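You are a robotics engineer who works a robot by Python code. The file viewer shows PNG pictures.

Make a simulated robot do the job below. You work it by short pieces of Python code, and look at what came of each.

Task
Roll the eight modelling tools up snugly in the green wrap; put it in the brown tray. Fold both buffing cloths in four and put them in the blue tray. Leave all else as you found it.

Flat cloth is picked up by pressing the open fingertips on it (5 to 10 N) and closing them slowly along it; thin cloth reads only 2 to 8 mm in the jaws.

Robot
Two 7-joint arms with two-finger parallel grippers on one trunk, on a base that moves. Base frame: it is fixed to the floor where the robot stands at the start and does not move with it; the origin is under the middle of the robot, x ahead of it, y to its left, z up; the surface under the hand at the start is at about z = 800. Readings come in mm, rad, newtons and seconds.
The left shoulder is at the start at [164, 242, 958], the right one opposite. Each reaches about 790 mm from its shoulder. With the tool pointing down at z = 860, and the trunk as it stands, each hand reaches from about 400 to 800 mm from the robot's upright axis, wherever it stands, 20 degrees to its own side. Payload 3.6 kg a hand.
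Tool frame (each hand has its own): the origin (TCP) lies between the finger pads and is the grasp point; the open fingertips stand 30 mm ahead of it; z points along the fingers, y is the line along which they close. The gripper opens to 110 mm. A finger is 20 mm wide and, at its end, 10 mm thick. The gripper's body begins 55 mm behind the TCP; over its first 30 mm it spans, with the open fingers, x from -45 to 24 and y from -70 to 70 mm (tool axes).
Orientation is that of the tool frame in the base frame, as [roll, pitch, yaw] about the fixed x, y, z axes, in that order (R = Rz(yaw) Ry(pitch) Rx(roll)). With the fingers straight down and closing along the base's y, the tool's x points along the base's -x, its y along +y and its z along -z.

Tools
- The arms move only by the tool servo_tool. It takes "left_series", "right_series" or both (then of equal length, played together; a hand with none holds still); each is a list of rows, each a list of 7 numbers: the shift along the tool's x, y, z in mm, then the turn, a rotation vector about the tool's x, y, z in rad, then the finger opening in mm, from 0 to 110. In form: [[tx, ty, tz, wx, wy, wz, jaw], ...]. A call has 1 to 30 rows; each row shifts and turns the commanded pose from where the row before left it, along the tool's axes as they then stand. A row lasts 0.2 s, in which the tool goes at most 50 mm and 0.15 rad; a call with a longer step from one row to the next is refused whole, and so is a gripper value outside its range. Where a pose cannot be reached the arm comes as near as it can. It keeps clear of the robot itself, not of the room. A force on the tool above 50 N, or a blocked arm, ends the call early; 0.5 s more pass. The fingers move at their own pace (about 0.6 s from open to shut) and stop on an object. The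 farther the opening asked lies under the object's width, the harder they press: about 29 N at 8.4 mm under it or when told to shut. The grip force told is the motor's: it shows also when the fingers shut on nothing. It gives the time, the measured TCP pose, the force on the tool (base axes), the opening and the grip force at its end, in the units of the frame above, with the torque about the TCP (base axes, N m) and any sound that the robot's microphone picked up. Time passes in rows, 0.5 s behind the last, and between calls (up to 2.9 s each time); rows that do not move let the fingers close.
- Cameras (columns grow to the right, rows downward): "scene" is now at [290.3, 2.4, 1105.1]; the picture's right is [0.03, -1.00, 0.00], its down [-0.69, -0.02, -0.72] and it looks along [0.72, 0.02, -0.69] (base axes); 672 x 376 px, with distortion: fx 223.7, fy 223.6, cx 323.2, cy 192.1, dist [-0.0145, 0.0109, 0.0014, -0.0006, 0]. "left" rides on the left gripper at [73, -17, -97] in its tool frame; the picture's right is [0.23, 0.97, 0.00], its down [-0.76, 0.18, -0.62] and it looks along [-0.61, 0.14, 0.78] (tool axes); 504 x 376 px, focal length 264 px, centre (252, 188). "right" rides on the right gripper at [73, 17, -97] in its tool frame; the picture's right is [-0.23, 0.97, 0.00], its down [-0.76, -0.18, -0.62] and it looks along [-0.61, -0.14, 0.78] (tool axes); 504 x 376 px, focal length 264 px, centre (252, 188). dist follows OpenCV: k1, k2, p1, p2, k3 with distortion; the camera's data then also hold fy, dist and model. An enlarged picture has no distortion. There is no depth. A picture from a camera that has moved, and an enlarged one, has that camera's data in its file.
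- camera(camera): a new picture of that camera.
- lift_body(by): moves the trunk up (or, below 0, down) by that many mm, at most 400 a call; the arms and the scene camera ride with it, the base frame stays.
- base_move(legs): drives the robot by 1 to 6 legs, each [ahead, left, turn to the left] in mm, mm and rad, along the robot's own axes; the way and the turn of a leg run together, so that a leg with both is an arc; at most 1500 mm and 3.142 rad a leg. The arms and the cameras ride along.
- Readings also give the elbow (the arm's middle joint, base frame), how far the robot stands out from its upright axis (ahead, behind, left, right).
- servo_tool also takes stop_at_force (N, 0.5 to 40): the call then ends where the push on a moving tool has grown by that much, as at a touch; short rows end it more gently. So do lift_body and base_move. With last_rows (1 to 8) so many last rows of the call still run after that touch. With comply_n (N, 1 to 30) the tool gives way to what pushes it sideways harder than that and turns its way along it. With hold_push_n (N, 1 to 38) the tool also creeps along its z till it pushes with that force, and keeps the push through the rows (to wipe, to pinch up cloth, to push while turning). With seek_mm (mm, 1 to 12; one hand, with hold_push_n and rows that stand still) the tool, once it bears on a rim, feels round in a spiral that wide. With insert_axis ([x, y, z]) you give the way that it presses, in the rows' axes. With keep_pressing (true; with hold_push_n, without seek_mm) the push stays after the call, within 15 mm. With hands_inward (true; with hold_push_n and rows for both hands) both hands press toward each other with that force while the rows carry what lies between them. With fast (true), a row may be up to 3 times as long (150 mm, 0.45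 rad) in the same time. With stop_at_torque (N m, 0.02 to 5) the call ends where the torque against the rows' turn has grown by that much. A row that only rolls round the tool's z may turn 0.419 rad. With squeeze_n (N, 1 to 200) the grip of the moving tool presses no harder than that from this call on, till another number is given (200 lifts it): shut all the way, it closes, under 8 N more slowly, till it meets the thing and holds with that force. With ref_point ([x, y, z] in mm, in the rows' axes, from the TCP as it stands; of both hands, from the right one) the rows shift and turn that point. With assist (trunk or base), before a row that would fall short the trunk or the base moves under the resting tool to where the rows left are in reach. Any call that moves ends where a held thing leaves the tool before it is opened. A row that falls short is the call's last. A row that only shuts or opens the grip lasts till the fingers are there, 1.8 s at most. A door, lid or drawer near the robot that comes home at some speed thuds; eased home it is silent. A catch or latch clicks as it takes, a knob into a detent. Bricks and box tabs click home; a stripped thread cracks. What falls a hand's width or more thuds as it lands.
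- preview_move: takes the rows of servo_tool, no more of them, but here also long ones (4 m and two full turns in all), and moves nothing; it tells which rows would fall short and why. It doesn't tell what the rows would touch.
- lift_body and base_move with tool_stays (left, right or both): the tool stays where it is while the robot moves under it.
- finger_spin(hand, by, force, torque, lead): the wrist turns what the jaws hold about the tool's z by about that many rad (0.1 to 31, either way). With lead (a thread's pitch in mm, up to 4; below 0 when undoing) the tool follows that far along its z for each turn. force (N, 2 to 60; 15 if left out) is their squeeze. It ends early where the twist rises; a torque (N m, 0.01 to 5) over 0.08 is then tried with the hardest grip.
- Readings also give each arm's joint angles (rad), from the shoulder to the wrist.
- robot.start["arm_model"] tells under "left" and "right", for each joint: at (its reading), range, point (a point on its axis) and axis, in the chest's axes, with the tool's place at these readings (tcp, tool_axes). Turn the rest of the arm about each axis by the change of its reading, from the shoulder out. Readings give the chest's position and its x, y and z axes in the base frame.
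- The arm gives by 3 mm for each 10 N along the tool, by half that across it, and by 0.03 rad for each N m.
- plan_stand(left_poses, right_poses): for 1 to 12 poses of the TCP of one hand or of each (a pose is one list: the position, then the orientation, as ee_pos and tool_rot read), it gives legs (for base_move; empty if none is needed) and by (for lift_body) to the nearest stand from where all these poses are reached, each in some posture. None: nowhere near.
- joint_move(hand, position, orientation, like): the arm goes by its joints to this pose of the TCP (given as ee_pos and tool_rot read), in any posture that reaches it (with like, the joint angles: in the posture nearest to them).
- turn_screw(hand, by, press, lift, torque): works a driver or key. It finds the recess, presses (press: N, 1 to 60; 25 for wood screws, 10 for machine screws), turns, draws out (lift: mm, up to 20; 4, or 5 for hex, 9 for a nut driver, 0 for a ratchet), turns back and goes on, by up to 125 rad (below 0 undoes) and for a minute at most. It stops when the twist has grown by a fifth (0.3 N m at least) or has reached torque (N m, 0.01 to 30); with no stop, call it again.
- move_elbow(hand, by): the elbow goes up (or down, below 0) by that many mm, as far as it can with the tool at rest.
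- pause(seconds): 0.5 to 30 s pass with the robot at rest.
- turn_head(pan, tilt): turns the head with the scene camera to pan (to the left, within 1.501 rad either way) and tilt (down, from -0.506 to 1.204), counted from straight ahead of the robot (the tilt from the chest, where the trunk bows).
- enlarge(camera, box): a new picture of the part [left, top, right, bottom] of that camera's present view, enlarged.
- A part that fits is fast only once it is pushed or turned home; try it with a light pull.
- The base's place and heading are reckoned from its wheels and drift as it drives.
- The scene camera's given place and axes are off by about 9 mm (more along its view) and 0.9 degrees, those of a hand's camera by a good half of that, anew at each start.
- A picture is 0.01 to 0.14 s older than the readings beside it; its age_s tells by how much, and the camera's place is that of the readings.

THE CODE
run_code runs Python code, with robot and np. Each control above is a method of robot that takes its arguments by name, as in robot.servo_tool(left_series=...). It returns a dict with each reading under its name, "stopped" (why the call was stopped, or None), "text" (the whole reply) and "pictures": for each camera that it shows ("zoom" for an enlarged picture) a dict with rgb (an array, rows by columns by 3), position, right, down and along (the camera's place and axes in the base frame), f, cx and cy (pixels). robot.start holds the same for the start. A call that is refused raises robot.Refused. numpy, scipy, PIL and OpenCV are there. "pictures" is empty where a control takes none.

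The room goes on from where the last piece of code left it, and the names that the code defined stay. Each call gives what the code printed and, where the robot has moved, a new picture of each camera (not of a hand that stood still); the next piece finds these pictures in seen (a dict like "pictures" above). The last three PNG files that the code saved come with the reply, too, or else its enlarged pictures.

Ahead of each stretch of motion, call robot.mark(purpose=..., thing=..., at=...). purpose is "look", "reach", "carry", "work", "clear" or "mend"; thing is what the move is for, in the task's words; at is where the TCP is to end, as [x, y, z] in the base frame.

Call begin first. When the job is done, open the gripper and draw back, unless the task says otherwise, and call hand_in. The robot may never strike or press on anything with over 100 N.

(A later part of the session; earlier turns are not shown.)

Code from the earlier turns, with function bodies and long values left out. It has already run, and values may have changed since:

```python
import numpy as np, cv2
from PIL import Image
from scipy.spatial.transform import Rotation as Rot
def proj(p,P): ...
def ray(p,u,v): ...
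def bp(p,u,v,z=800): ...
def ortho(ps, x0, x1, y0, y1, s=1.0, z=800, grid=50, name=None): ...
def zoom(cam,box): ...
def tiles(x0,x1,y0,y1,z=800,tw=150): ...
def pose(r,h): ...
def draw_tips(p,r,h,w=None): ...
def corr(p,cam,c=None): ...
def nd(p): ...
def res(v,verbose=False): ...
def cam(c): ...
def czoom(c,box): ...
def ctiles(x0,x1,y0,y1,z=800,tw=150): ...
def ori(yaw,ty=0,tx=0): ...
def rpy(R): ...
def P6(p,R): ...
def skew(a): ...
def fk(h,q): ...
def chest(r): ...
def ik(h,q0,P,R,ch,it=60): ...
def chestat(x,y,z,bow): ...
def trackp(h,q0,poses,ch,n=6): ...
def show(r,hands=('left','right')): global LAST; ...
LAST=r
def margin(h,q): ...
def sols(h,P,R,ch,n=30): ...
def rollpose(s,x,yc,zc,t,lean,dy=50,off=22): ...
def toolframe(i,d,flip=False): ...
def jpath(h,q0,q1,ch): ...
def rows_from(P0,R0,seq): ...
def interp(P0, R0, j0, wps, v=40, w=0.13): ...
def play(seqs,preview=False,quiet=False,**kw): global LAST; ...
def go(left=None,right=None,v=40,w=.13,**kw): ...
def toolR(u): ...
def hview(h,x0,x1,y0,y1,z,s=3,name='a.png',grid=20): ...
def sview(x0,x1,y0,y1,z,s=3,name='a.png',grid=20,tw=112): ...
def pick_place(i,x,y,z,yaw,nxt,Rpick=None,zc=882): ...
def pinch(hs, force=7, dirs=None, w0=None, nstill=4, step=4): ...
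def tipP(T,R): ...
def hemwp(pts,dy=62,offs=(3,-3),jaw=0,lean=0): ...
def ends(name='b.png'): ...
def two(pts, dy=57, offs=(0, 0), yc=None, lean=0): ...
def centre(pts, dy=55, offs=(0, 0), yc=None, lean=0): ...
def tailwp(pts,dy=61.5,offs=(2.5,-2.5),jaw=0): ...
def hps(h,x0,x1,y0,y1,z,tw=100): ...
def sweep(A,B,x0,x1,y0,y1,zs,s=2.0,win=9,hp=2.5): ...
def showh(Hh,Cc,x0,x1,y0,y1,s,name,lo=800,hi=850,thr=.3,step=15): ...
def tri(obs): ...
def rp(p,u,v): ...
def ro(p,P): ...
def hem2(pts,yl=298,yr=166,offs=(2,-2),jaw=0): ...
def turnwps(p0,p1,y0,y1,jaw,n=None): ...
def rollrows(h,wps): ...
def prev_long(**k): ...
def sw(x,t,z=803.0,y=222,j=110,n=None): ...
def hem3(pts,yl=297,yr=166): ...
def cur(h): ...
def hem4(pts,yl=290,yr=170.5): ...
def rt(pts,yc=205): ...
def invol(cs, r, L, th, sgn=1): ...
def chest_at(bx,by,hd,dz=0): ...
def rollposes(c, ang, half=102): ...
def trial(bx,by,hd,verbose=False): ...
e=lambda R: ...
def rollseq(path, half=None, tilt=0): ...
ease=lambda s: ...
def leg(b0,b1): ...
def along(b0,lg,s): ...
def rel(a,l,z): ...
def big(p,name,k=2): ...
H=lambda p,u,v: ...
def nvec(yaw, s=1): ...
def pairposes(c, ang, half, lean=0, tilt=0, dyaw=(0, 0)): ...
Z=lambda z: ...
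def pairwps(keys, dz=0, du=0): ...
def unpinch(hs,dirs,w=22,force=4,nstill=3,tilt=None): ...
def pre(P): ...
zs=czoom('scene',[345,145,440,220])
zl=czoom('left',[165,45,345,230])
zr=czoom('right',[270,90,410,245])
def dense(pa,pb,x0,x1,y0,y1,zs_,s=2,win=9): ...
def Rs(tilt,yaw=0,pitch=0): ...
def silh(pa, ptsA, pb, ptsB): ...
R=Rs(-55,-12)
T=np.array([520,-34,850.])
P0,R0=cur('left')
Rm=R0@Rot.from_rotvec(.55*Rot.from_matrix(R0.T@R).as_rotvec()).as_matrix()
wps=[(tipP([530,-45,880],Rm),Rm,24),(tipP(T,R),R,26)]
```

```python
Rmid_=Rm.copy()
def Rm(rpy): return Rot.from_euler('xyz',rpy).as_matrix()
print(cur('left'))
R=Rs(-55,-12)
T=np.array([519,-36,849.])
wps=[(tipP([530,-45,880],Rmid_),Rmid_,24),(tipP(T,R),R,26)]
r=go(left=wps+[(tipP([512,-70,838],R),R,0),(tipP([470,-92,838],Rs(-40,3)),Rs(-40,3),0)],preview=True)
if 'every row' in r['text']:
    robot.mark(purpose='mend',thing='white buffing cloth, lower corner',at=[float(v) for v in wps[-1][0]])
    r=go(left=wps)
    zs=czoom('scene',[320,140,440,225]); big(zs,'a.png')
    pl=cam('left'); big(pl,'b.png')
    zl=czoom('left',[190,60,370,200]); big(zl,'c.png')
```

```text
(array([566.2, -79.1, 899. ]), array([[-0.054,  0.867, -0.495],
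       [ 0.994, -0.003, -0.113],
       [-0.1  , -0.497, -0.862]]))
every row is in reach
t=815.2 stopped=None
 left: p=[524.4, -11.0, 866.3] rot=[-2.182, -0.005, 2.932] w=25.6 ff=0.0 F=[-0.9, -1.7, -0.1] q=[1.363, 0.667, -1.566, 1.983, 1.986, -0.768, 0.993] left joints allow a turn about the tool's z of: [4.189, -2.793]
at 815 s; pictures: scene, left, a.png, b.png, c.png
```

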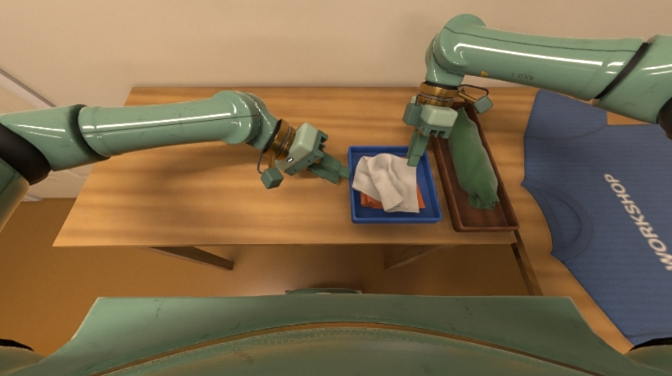

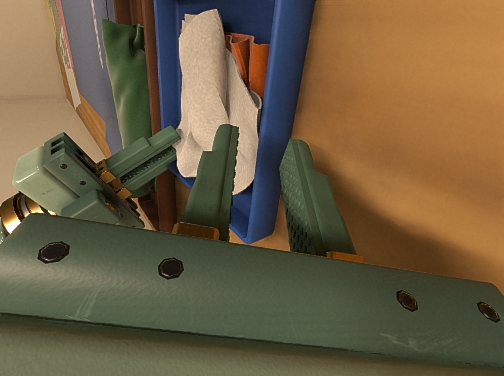

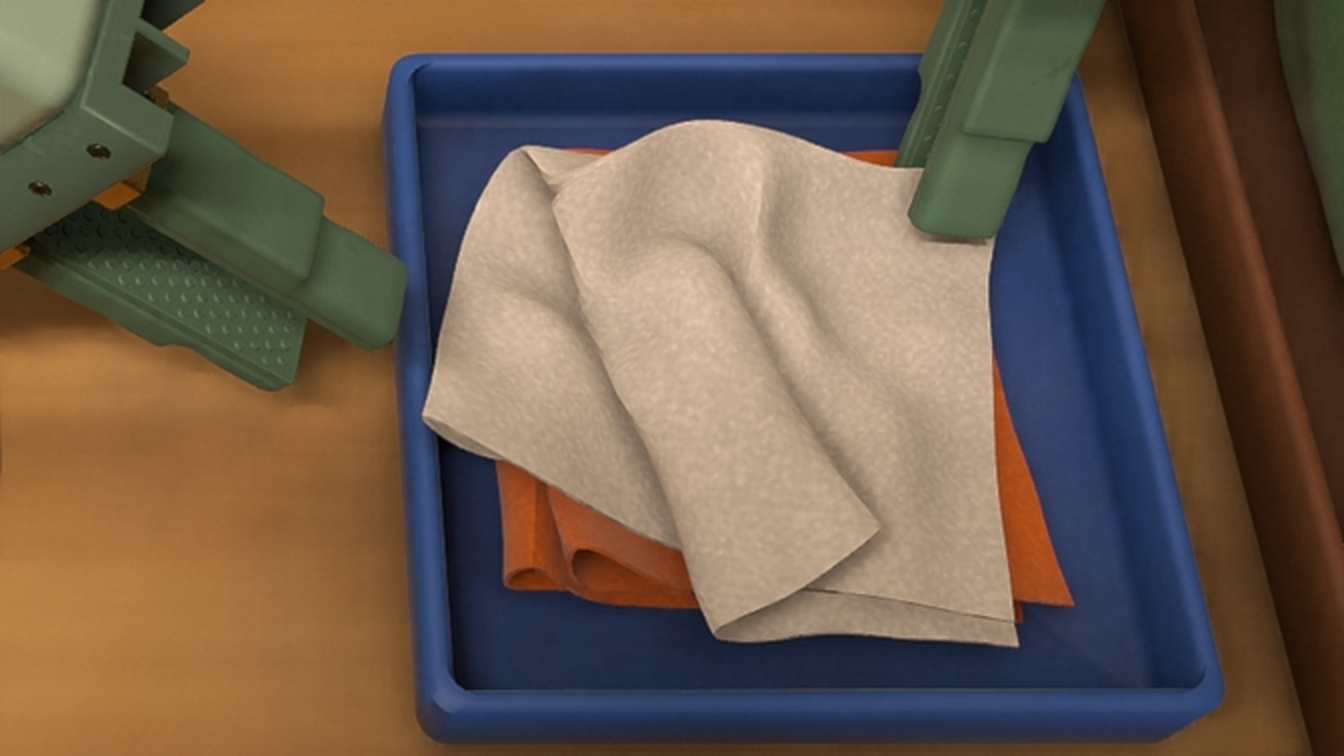

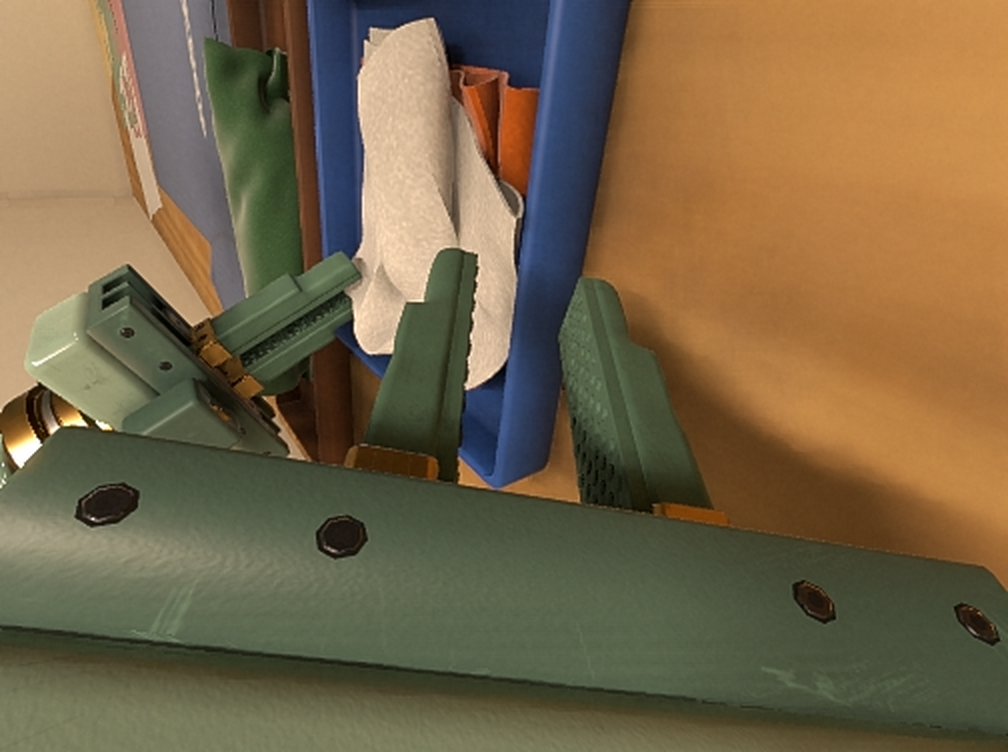

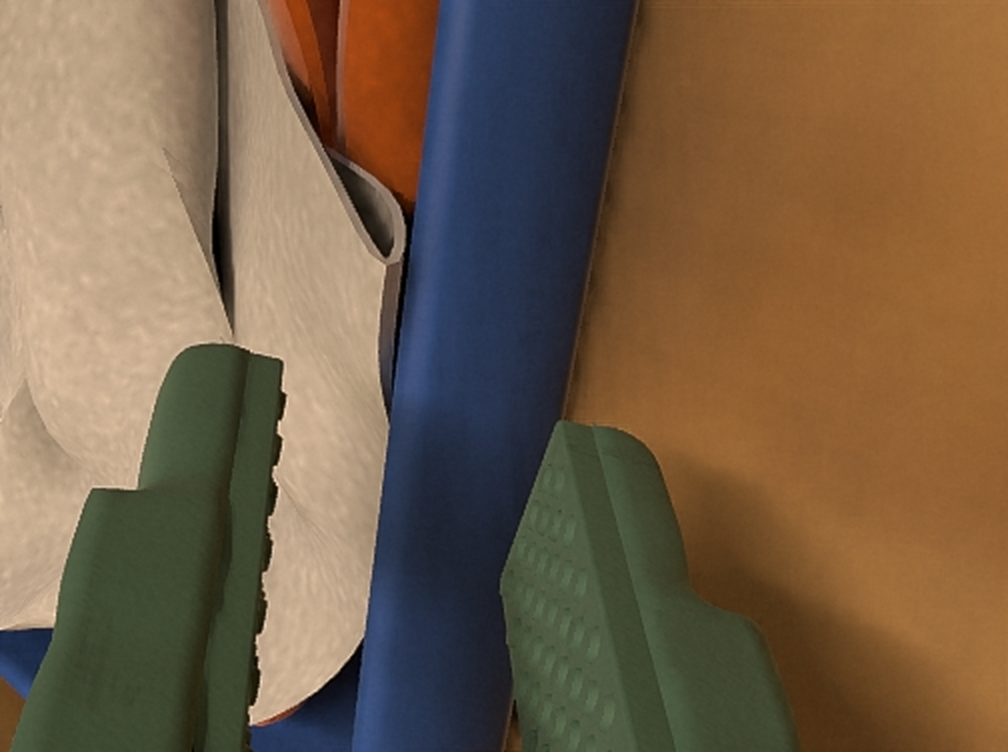

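```python
print('corner',tri([H(zs,423,414),H(zl,388,262)]))
print('lower layer belly',tri([H(zs,455,448),H(zl,398,205)]))
print('lower pad tip near corner',tri([H(zs,293,378),H(zl,561,421)]))
P,R=cur('left'); Tt=P+30*R[:,2]
print('model', Tt+12.8*R[:,1]+10*R[:,0], 'T',Tt)
print('proj in zl',2*proj(zl,Tt+12.8*R[:,1]+10*R[:,0]),'in zs',2*proj(zs,Tt+12.8*R[:,1]+10*R[:,0]))
# rim inner top edge: line in the scene picture and in the hand picture
def plane(p,a,b):
    n=np.cross(ray(p,a[0]/2,a[1]/2),ray(p,b[0]/2,b[1]/2)); n/=np.linalg.norm(n); return n,n@p['position']
n1,d1=plane(zs,(416,110),(453,680)); n2,d2=plane(zl,(438,0),(355,750))
for x in (480,510,540): print('rim inner',x,np.linalg.solve([n1,n2,[1,0,0]],[d1,d2,x]))
n1,d1=plane(zs,(384,130),(416,700)); n2,d2=plane(zl,(637,0),(565,415))
for x in (480,510): print('outer foot',x,np.linalg.solve([n1,n2,[1,0,0]],[d1,d2,x]))
silh(zs,[(430,390),(435,365),(441,330),(449,295)],zl,[(388,262),(386,320),(388,400),(386,470),(378,540),(366,620),(330,680)])
```

```text
corner (array([502.7, -54.5, 837.5]), [0.5, 0.5])
lower layer belly (array([498.2, -62.9, 829.9]), [1.0, 1.0])
lower pad tip near corner (array([510.8, -24.4, 839. ]), [0.2, 0.2])
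model [510.9   -25.737 838.652] T [519.204 -35.013 849.085]
proj in zl [555.273 414.921] in zs [298.681 377.566]
rim inner 480 [480.    -58.318 832.176]
rim inner 510 [510.    -58.273 831.607]
rim inner 540 [540.    -58.228 831.038]
outer foot 480 [480.    -53.216 808.236]
outer foot 510 [510.    -53.158 807.762]
(430, 390) [386. 314.] [509.5 -56.7 835.4] [0.0, 0.0]
(435, 365) [387. 377.] [517.6 -58.7 832.5] [0.0, 0.0]
(441, 330) [386. 461.] [529.  -61.2 828.9] [0.0, 0.0]
(449, 295) [379. 535.] [540.3 -64.2 826.1] [0.0, 0.0]
at 815 s; pictures: none, as the robot has not moved
```

```python
def Rf(psi,tilt):  # fingers point along heading psi, tilted from the vertical; +y finger is the lower one
    return Rs(-tilt,psi+90)
Rg=Rf(-15,45); print(Rg)
J=24
padT=lambda L,R,J: tipP(np.array(L,float)-J/2*R[:,1],R)   # TCP from the lower pad's tip
Rh=Rf(-55,48)
wA=[(padT([492,-55,852],Rh,J),Rh,J),(padT([482,-75,838],Rg,J),Rg,J)]
wB=[(padT([486,-75,822.5],Rg,J),Rg,J),(padT([499,-75,822.5],Rg,J),Rg,J),(padT([472,-96,838],Rf(5,40),0),Rf(5,40),0)]
r=go(left=wA+wB,preview=True)
```

```text
[[-0.259 -0.683  0.683]
 [-0.966  0.183 -0.183]
 [ 0.    -0.707 -0.707]]
left hand would fall short: row 9, 10, 11, 12, 13, 16, 17, 18 (row 9: the arm would meet the robot's body; short by 6.0 mm and 0.122 rad; the last pose is in reach with the trunk moved by 100.0 mm; with assist the robot looks for a place from which the rows are in reach)
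at 815 s; pictures: scene
```

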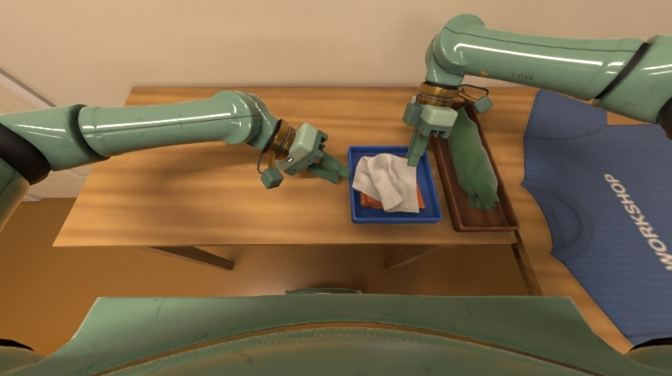

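```python
for psi,t,psi2,t2 in [(-15,35,0,25),(-15,30,0,22),(-25,35,-8,25),(-20,28,0,18)]:
    Rg=Rf(psi,t); Rh=Rf(-58,44)
    wA=[(padT([492,-55,852],Rh,J),Rh,J),(padT([482,-75,838],Rg,J),Rg,J)]
    wB=[(padT([486,-75,821],Rg,J),Rg,J),(padT([499,-75,821],Rg,J),Rg,J),(padT([472,-96,838],Rf(psi2,t2),0),Rf(psi2,t2),0)]
    print(psi,t,psi2,t2,end=': '); r=go(left=wA+wB,preview=True)
```

```text
-15 35 0 25: left hand would fall short: row 10, 11, 12, 13, 17, 18 (row 10: the arm would meet the robot's body; short by 3.0 mm and 0.07 rad; another posture of the arm reaches the last pose; with assist the robot looks for a place from which the rows are in reach)
-15 30 0 22: left hand would fall short: row 11, 12, 13, 14, 18, 19 (row 11: the arm would meet the robot's body; short by 4.0 mm and 0.087 rad; another posture of the arm reaches the last pose; with assist the robot looks for a place from which the rows are in reach)
-25 35 -8 25: left hand would fall short: row 10, 11, 12, 16, 17 (row 10: the arm would meet the robot's body; short by 6.0 mm and 0.105 rad; the last pose is in reach with the trunk moved by -100.0 mm; with assist the robot looks for a place from which the rows are in reach)
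-20 28 0 18: left hand would fall short: row 12, 13, 16, 17, 18 (row 12: the arm would meet the robot's body; short by 5.0 mm and 0.122 rad; another posture of the arm reaches the last pose; with assist the robot looks for a place from which the rows are in reach)
at 815 s; pictures: scene
```

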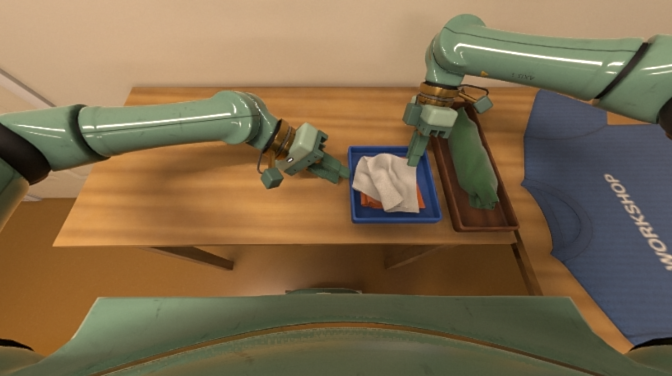

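```python
Rg=Rf(-15,45); Rh=Rf(-55,48)
for d in ([60,0,0],[100,0,0],[60,60,0],[80,80,0]):
    d=np.array(d,float)
    wA=[(padT([492,-55,852]+d,Rh,J),Rh,J),(padT([482,-75,838]+d,Rg,J),Rg,J)]
    wB=[(padT([486,-75,822.5]+d,Rg,J),Rg,J),(padT([499,-75,822.5]+d,Rg,J),Rg,J),(padT([472,-96,838]+d,Rf(5,40),0),Rf(5,40),0)]
    print(d,end=': '); r=go(left=wA+wB,preview=True)
FL=np.diag([-1.,-1,1])
for t,t2 in((40,30),(30,20)):
    Rg2=Rf(-15,t)@FL; R2=Rf(0,t2)@FL; Rv=Rs(-20,-60)
    print('flip',t,end=': '); r=go(left=[(tipP([500,-50,870],Rv),Rv,J),(tipP([492,-75,840],Rg2),Rg2,J),(tipP([508,-77,831],Rg2),Rg2,J),(tipP([472,-96,838],R2),R2,0)],preview=True,w=.148,v=49)
```

```text
[60.  0.  0.]: left hand would fall short: row 16, 17, 18 (row 16: the arm would meet the robot's body; short by 13.0 mm and 0.105 rad; another posture of the arm reaches the last pose; with assist the robot looks for a place from which the rows are in reach)
[100.   0.   0.]: left hand would fall short: row 16, 17, 18 (row 16: the arm would meet the robot's body; short by 5.0 mm and 0.052 rad; another posture of the arm reaches the last pose; with assist the robot looks for a place from which the rows are in reach)
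[60. 60.  0.]: left hand would fall short: row 17, 18 (row 17: the arm would meet the robot's body; short by 14.0 mm and 0.105 rad; another posture of the arm reaches the last pose; with assist the robot looks for a place from which the rows are in reach)
[80. 80.  0.]: left hand would fall short: row 17, 18 (row 17: the arm would meet the robot's body; short by 7.0 mm and 0.052 rad; another posture of the arm reaches the last pose; with assist the robot looks for a place from which the rows are in reach)
flip 40: left hand would fall short: row 15, 16 (row 15: the arm would meet the robot's body; short by 5.0 mm and 0.105 rad; the last pose is in reach with the trunk moved by 50.0 mm; with assist the robot looks for a place from which the rows are in reach)
flip 30: every row is in reach
at 815 s; pictures: scene
```

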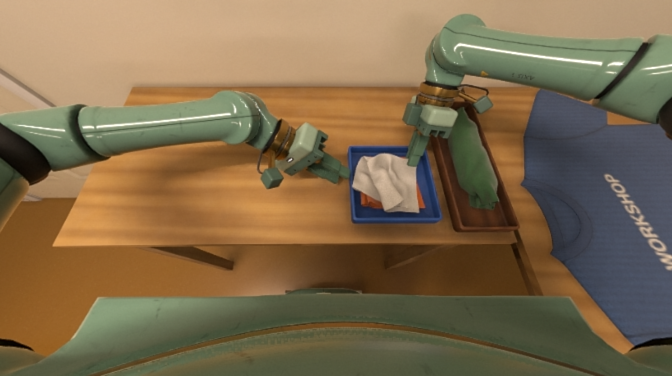

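```python
Rg=Rf(-15,40)@FL; R2=Rf(3,20)@FL; Rv=Rs(-22,-60)
padF=lambda L,R,J: tipP(np.array(L,float)+J/2*R[:,1],R)   # lower finger is the -y one
print(Rg)
wA=[(tipP([500,-50,872],Rv),Rv,J),(padF([484,-75,836],Rg,J),Rg,J)]
wB=[(padF([487,-75,822],Rg,J),Rg,J),(padF([499,-75,822],Rg,J),Rg,J),(tipP([472,-96,838],R2),R2,0)]
r=go(left=wA+wB,preview=True,w=.145)
if 'every row' in r['text']:
    robot.mark(purpose='mend',thing='white buffing cloth, lower corner',at=[float(v) for v in wA[-1][0]])
    r=go(left=wA,w=.145)
    zs=czoom('scene',[320,140,440,235]); big(zs,'a.png')
    pl=cam('left'); big(pl,'b.png')
    zl=czoom('left',[170,50,350,190]); big(zl,'c.png')
```

```text
[[ 0.259  0.74   0.621]
 [ 0.966 -0.198 -0.166]
 [ 0.     0.643 -0.766]]
left hand would fall short: row 16, 17 (row 16: the arm would meet the robot's body; short by 5.0 mm and 0.122 rad; another posture of the arm reaches the last pose; with assist the robot looks for a place from which the rows are in reach)
at 815 s; pictures: scene
```

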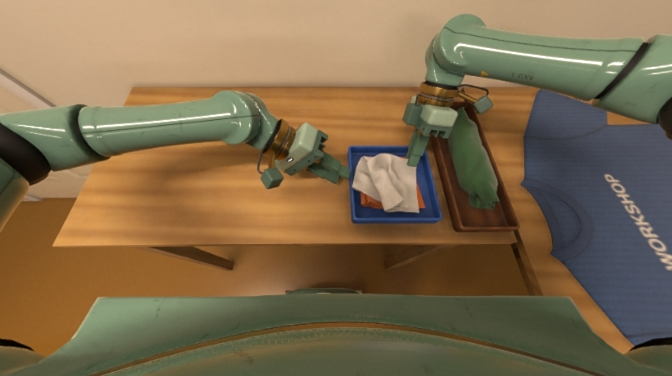

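```python
ok=None
for t in (36,33,30,27):
    Rg=Rf(-15,t)@FL
    wA=[(tipP([500,-50,872],Rv),Rv,J),(padF([486,-75,836],Rg,J),Rg,J)]
    wB=[(padF([488,-75,821],Rg,J),Rg,J),(padF([499,-75,821],Rg,J),Rg,J),(tipP([472,-96,838],R2),R2,0)]
    print(t,end=': '); r=go(left=wA+wB,preview=True,w=.145)
    if 'every row' in r['text']: ok=t; break
if ok:
    robot.mark(purpose='mend',thing='white buffing cloth, lower corner',at=[float(v) for v in wA[-1][0]])
    r=go(left=wA,w=.145)
    zs=czoom('scene',[320,140,440,235]); big(zs,'a.png')
    pl=cam('left'); big(pl,'b.png')
    zl=czoom('left',[170,50,350,190]); big(zl,'c.png')
```

```text
36: left hand would fall short: row 16 (row 16: the arm would meet the robot's body; short by 6.0 mm and 0.14 rad; another posture of the arm reaches the last pose; with assist the robot looks for a place from which the rows are in reach)
33: left hand would fall short: row 16 (row 16: the arm would meet the robot's body; short by 3.0 mm and 0.07 rad; another posture of the arm reaches the last pose; with assist the robot looks for a place from which the rows are in reach)
30: every row is in reach
t=818.9 stopped=None
 left: p=[481.7, -74.3, 868.4] rot=[2.629, -0.002, 1.318] w=25.6 ff=0.2 F=[-0.5, 0.8, -1.6] q=[1.909, -0.127, -1.951, 2.105, 1.511, -1.684, 1.049] left joints allow a turn about the tool's z of: [4.014, -1.92]
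at 819 s; pictures: scene, left, a.png, b.png, c.png
```

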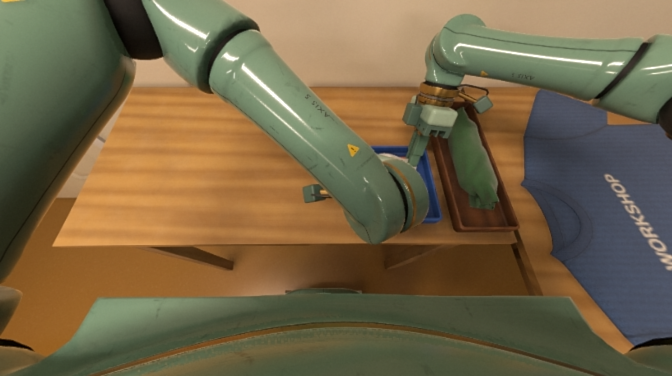

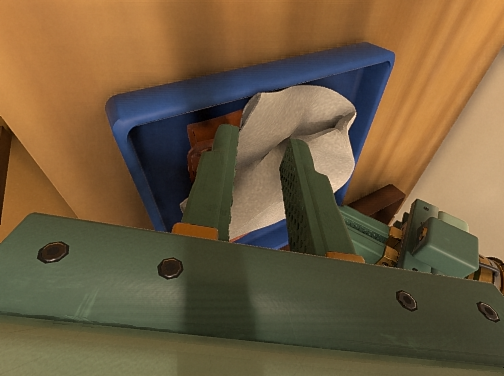

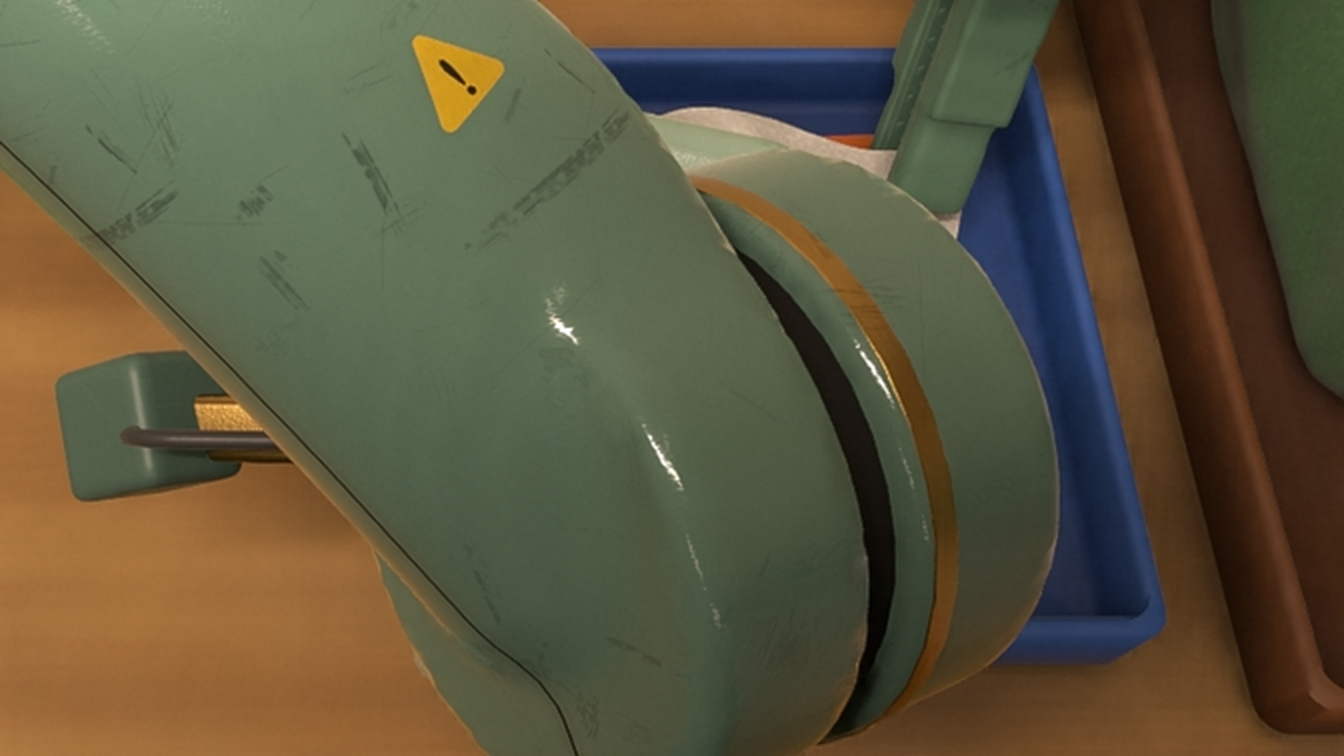

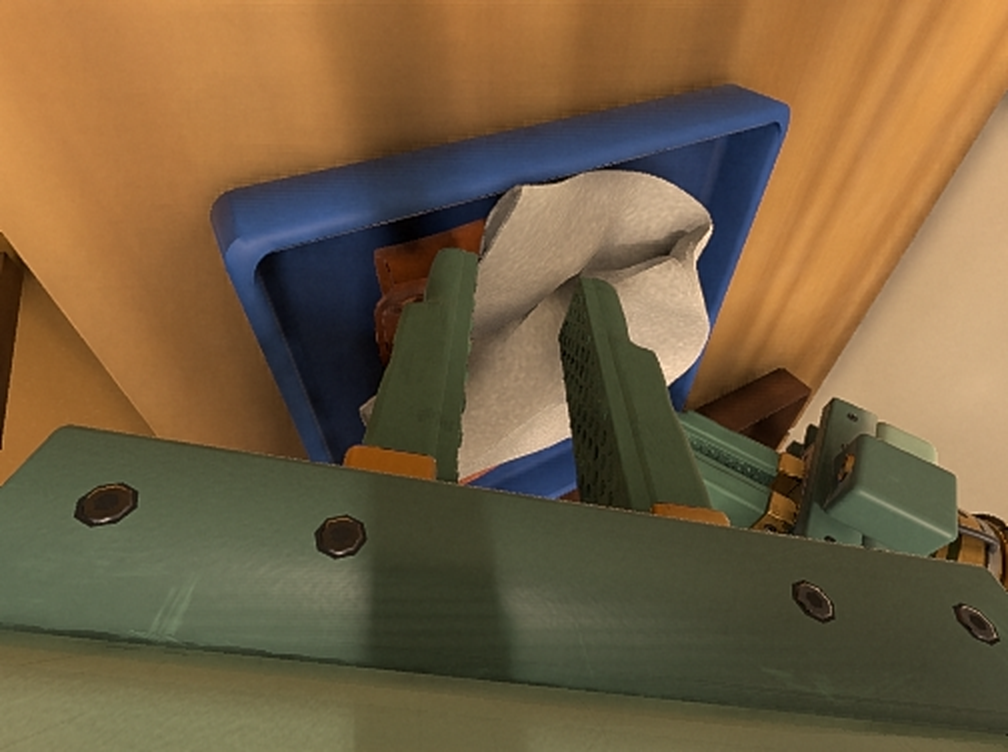

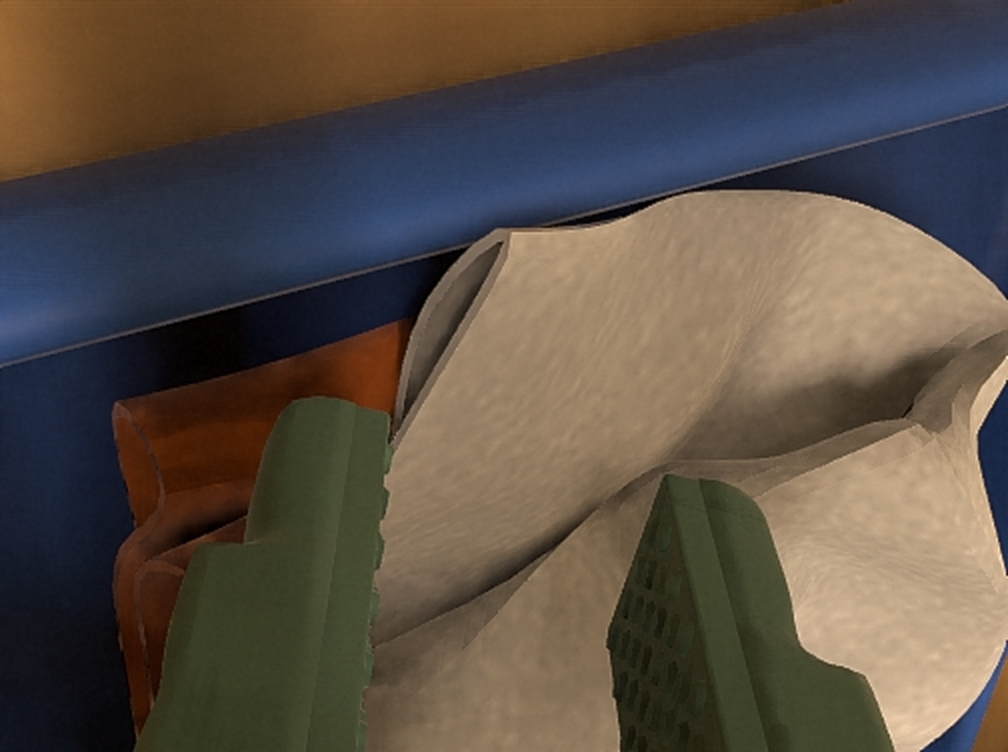

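```python
from PIL import ImageDraw
im=Image.open('c.png').convert('RGB'); d=ImageDraw.Draw(im)
def dot(P,c):
    u,v=2*proj(zl,P); d.ellipse([u-4,v-4,u+4,v+4],outline=c,width=2)
for P in [(502.7,-54.5,837.5),(498.2,-62.9,829.9),(494.8,-72.8,829.9),(487.5,-87.4,826.3),(480,-58.3,831),(510,-58.3,831),(469.8,-76.2,814.4),(470.1,-87.9,828.2)]: dot(P,'cyan')
P,R=cur('left')
for L,c in (([486,-75,836],'yellow'),([488,-75,821],'lime'),([499,-75,821],'red')):
    L=np.array(L,float); q=[L+10*R[:,0],L-10*R[:,0],L-10*R[:,0]-10*R[:,1],L+10*R[:,0]-10*R[:,1]]
    d.polygon([tuple(2*proj(zl,x)) for x in q],outline=c)
im.save('a.png')
```

```text
at 819 s; pictures: a.png
```

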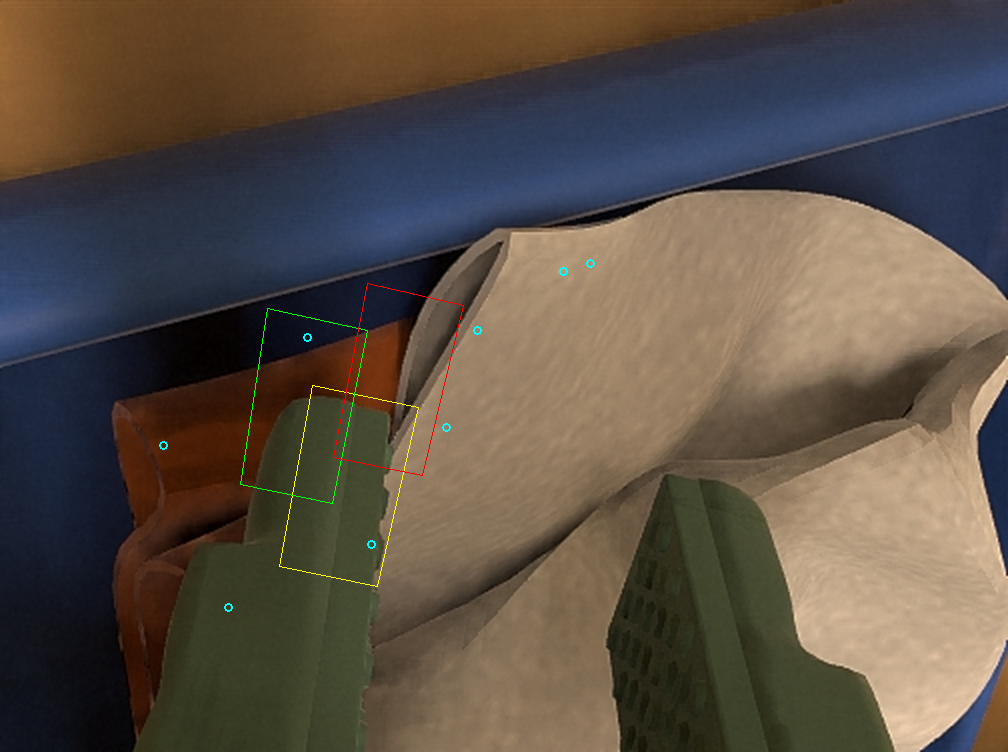

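```python
for t in (30,28,26):
    Rg=Rf(-15,t)@FL
    wB=[(padF([483,-71.5,820.5],Rg,J),Rg,J,2),(padF([493,-71.5,820.5],Rg,J),Rg,J,2),(padF([495,-72,821.5],Rg,0),Rg,0,5),(None,None,0,2)]
    print(t,end=': '); r=go(left=wB,preview=True)
    if 'every row' in r['text']:
        robot.mark(purpose='mend',thing='white buffing cloth, lower corner',at=[float(v) for v in wB[2][0]])
        r=go(left=wB,squeeze_n=14)
        pl=cam('left'); big(pl,'b.png')
        zl=czoom('left',[170,50,350,190]); big(zl,'c.png')
        pr=cam('right'); big(pr,'a.png')
        break
```

```text
30: left hand would fall short: row 1, 2 (row 1: the arm would meet the robot's body; short by 6.0 mm and 0.0 rad; the last pose is in reach with the trunk moved by 50.0 mm; with assist the robot looks for a place from which the rows are in reach)
28: every row is in reach
t=821.5 stopped=None
 left: p=[481.4, -68.8, 848.0] rot=[2.644, 0.005, 1.307] w=2.4 ff=15.0 F=[0.1, -0.1, -1.0] q=[1.861, -0.112, -1.991, 2.1, 1.445, -1.655, 1.031] left joints allow a turn about the tool's z of: [4.014, -1.92]
at 822 s; pictures: scene, left, b.png, c.png, a.png
```

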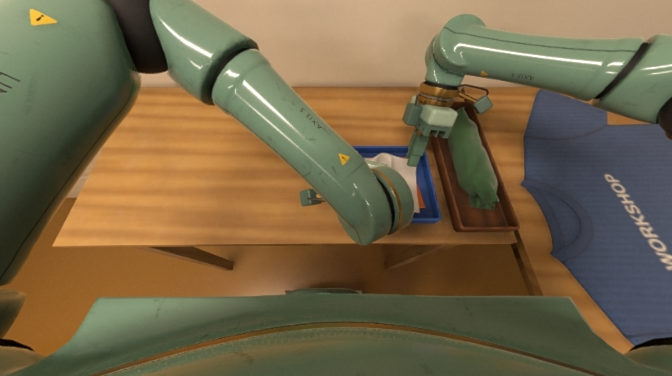

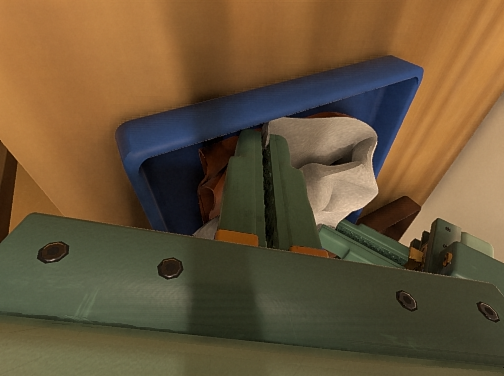

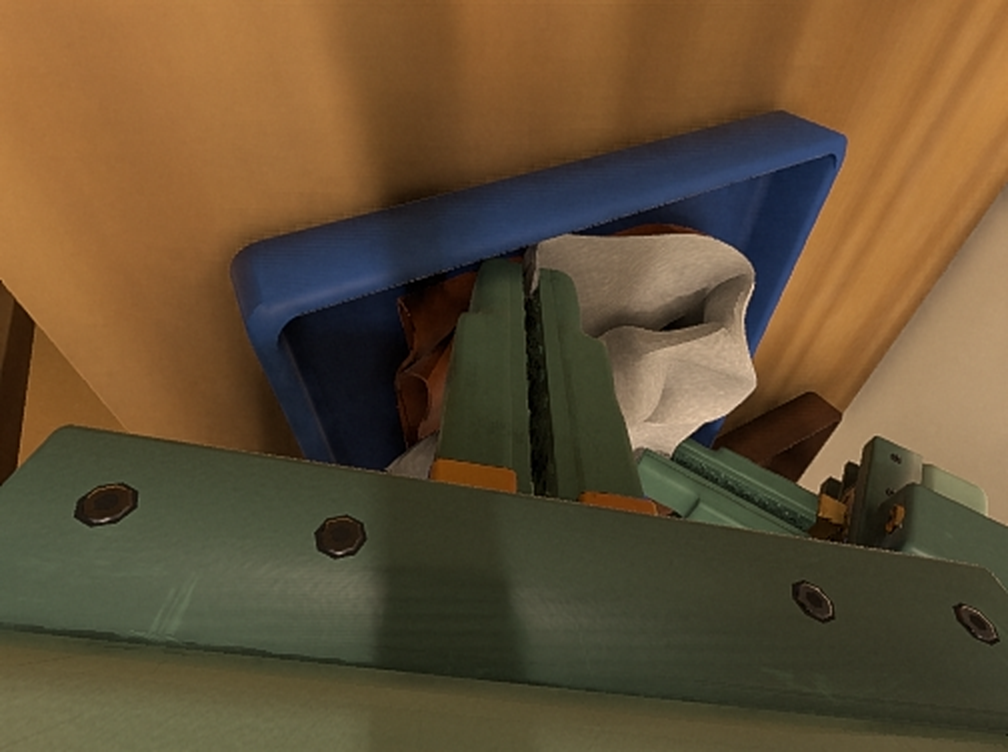

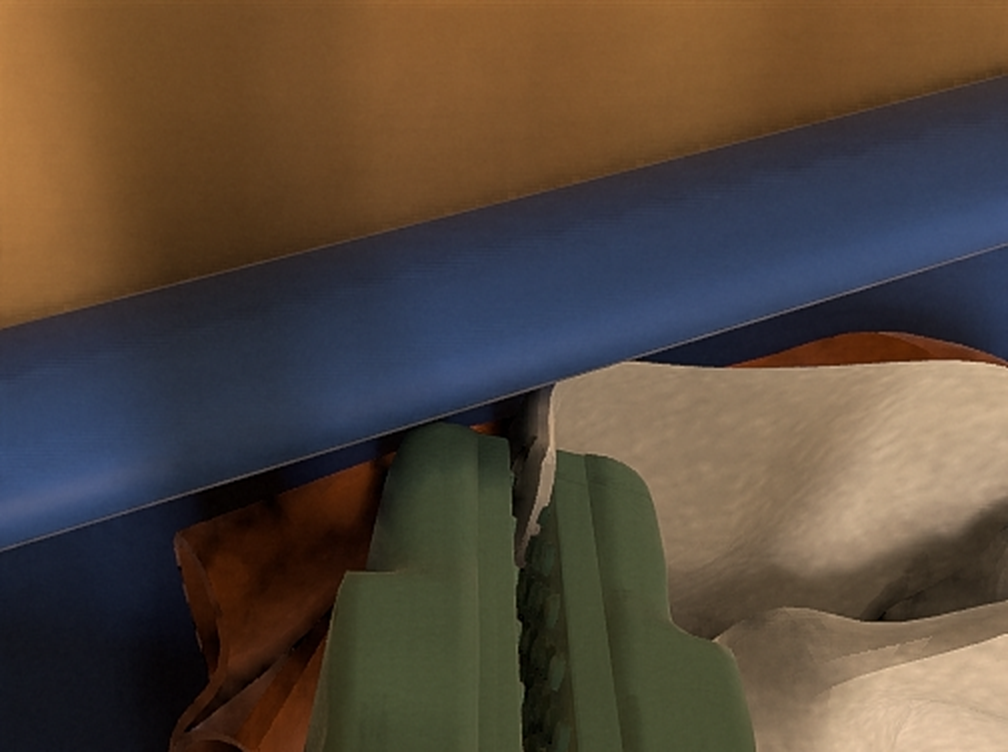

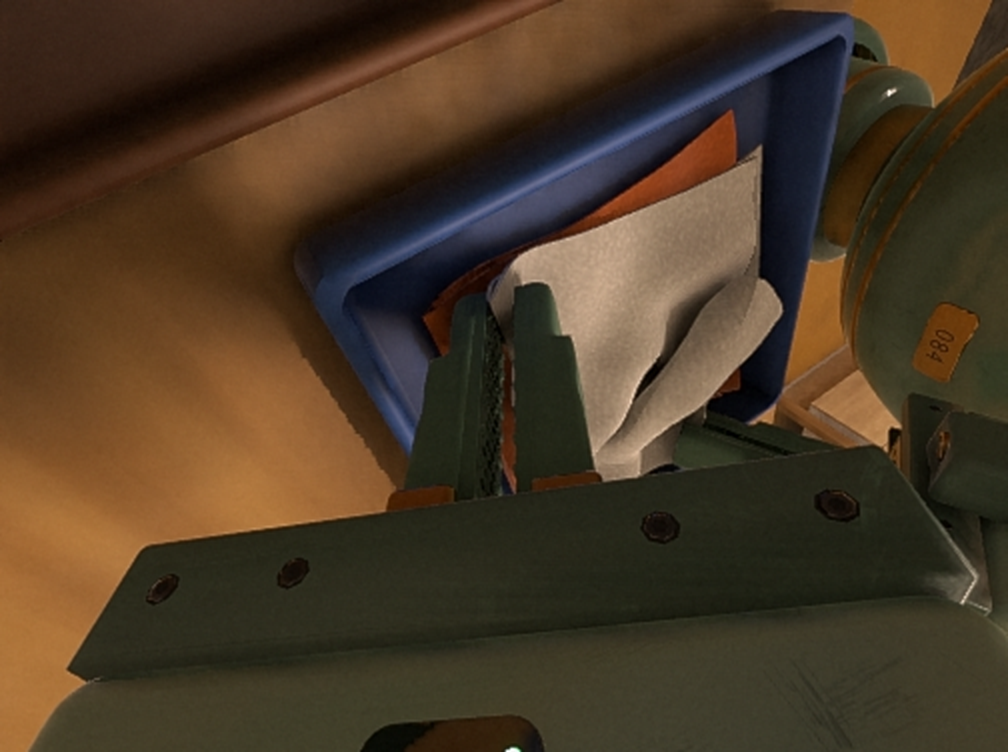

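```python
for t2 in (20,16,12):
    R1=Rf(-10,24)@FL; R2=Rf(3,t2)@FL
    wC=[(tipP([491,-75,836],R1),R1,0,2),(tipP([468,-88,837],R2),R2,0,4)]
    print(t2,end=': '); r=go(left=wC,preview=True)
    if 'every row' in r['text']:
        robot.mark(purpose='mend',thing='white buffing cloth, lower corner',at=[float(v) for v in wC[-1][0]])
        r=go(left=wC)
        pl=cam('left'); big(pl,'b.png')
        zs=czoom('scene',[320,140,440,235]); big(zs,'c.png')
        pr=cam('right'); big(pr,'a.png')
        break
```

```text
20: every row is in reach
t=823.2 stopped=None
 left: p=[457.9, -88.4, 865.4] rot=[2.798, -0.005, 1.621] w=2.4 ff=15.1 F=[0.3, 0.1, -0.9] q=[1.937, -0.236, -1.913, 1.962, 1.799, -1.662, 1.23] left joints allow a turn about the tool's z of: [4.363, -1.92]
at 823 s; pictures: scene, left, b.png, c.png, a.png
```

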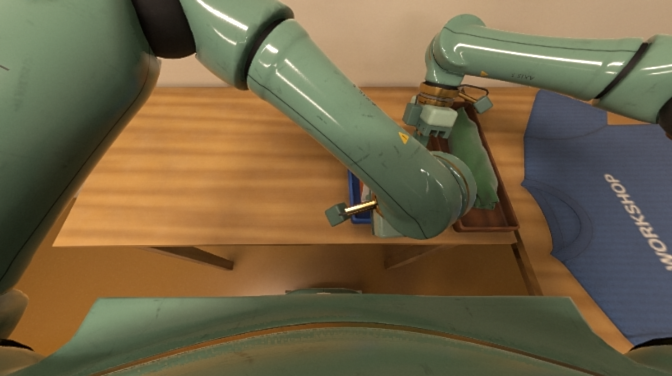

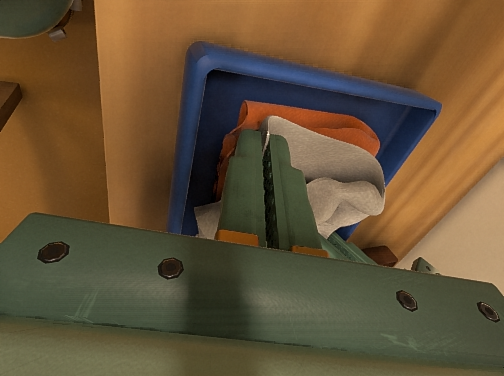

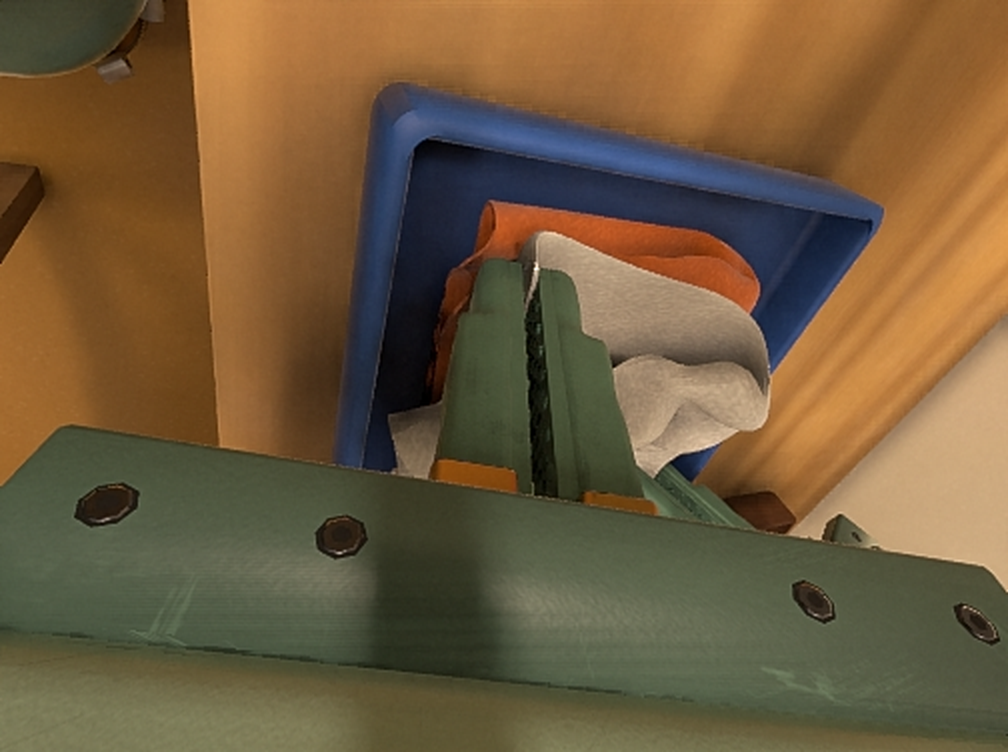

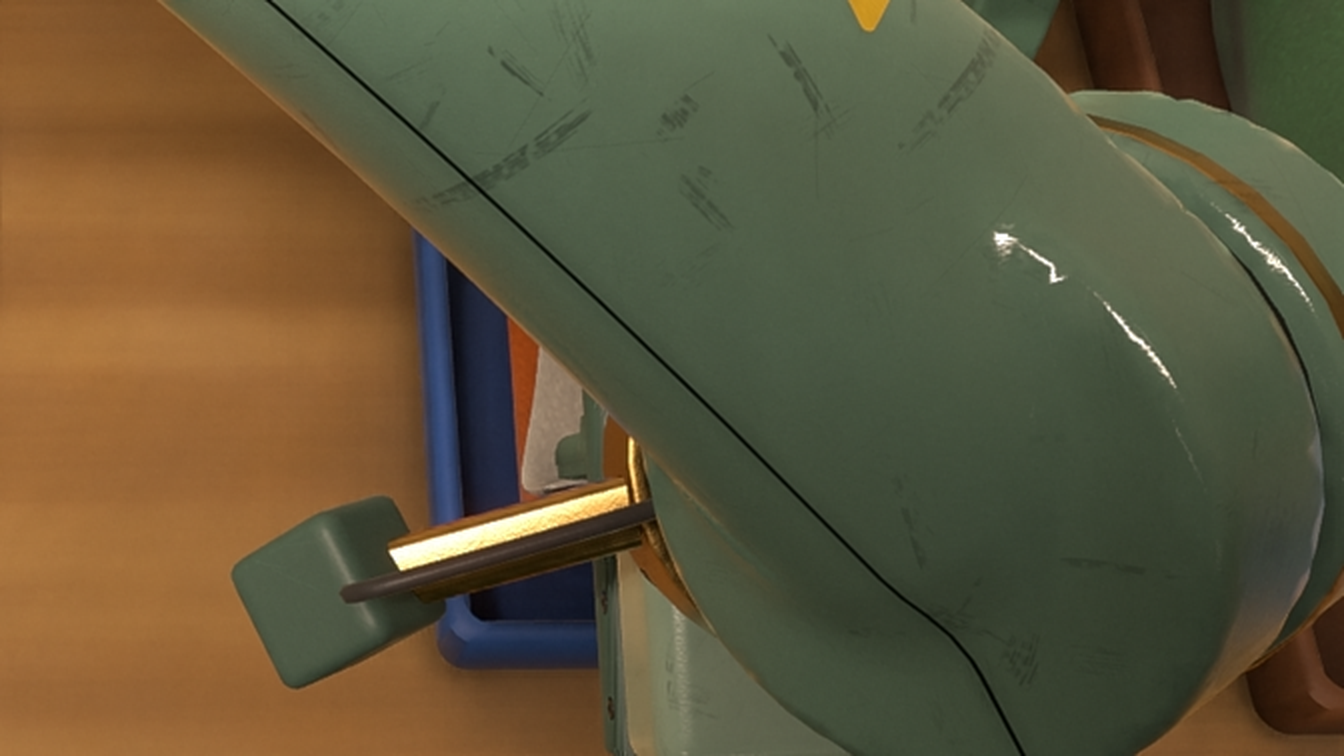

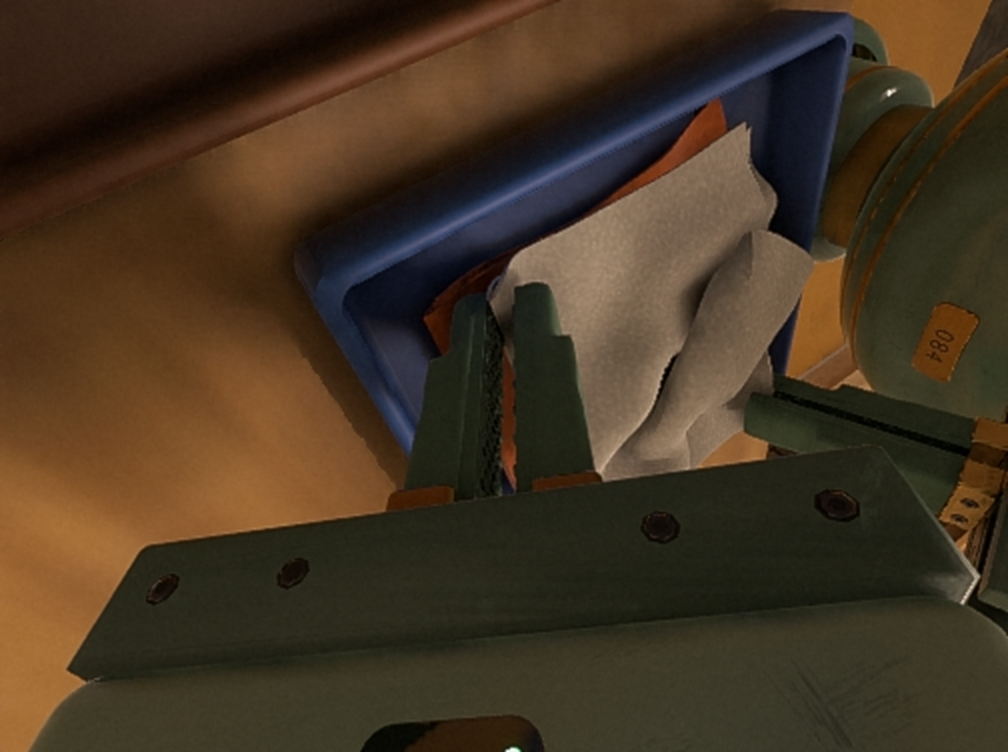

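```python
P,R=cur('left'); T=P+30*R[:,2]
R3=Rf(-8,10)@FL; R4=Rf(-20,0)@FL
wL=[(P+[0,0,-4],R,0,1),(P+[-1,0,-4],R,20,2),(P+[-1,0,-4],R,20,1),(tipP(T+[-4,8,35],R3),R3,22,2),(tipP([490,70,900],R4),R4,40,5)]
r=go(left=wL,preview=True)
if 'every row' in r['text']:
    robot.mark(purpose='clear',thing='white buffing cloth',at=[float(v) for v in wL[-1][0]])
    r=go(left=wL)
    zs=czoom('scene',[345,145,445,225]); big(zs,'a.png')
    pl=cam('left'); big(pl,'b.png')
    zr=czoom('right',[270,50,430,245]); big(zr,'c.png')
```

```text
every row is in reach
t=826.3 stopped=None
 left: p=[489.2, 70.4, 929.8] rot=[3.138, 0.004, 1.22] w=40.2 ff=0.0 F=[-0.8, -0.1, 0.3] q=[1.927, 0.468, -1.716, 2.239, 2.143, -1.71, 0.358] left joints allow a turn about the tool's z of: [4.014, -3.665]
at 826 s; pictures: scene, left, a.png, b.png, c.png
```

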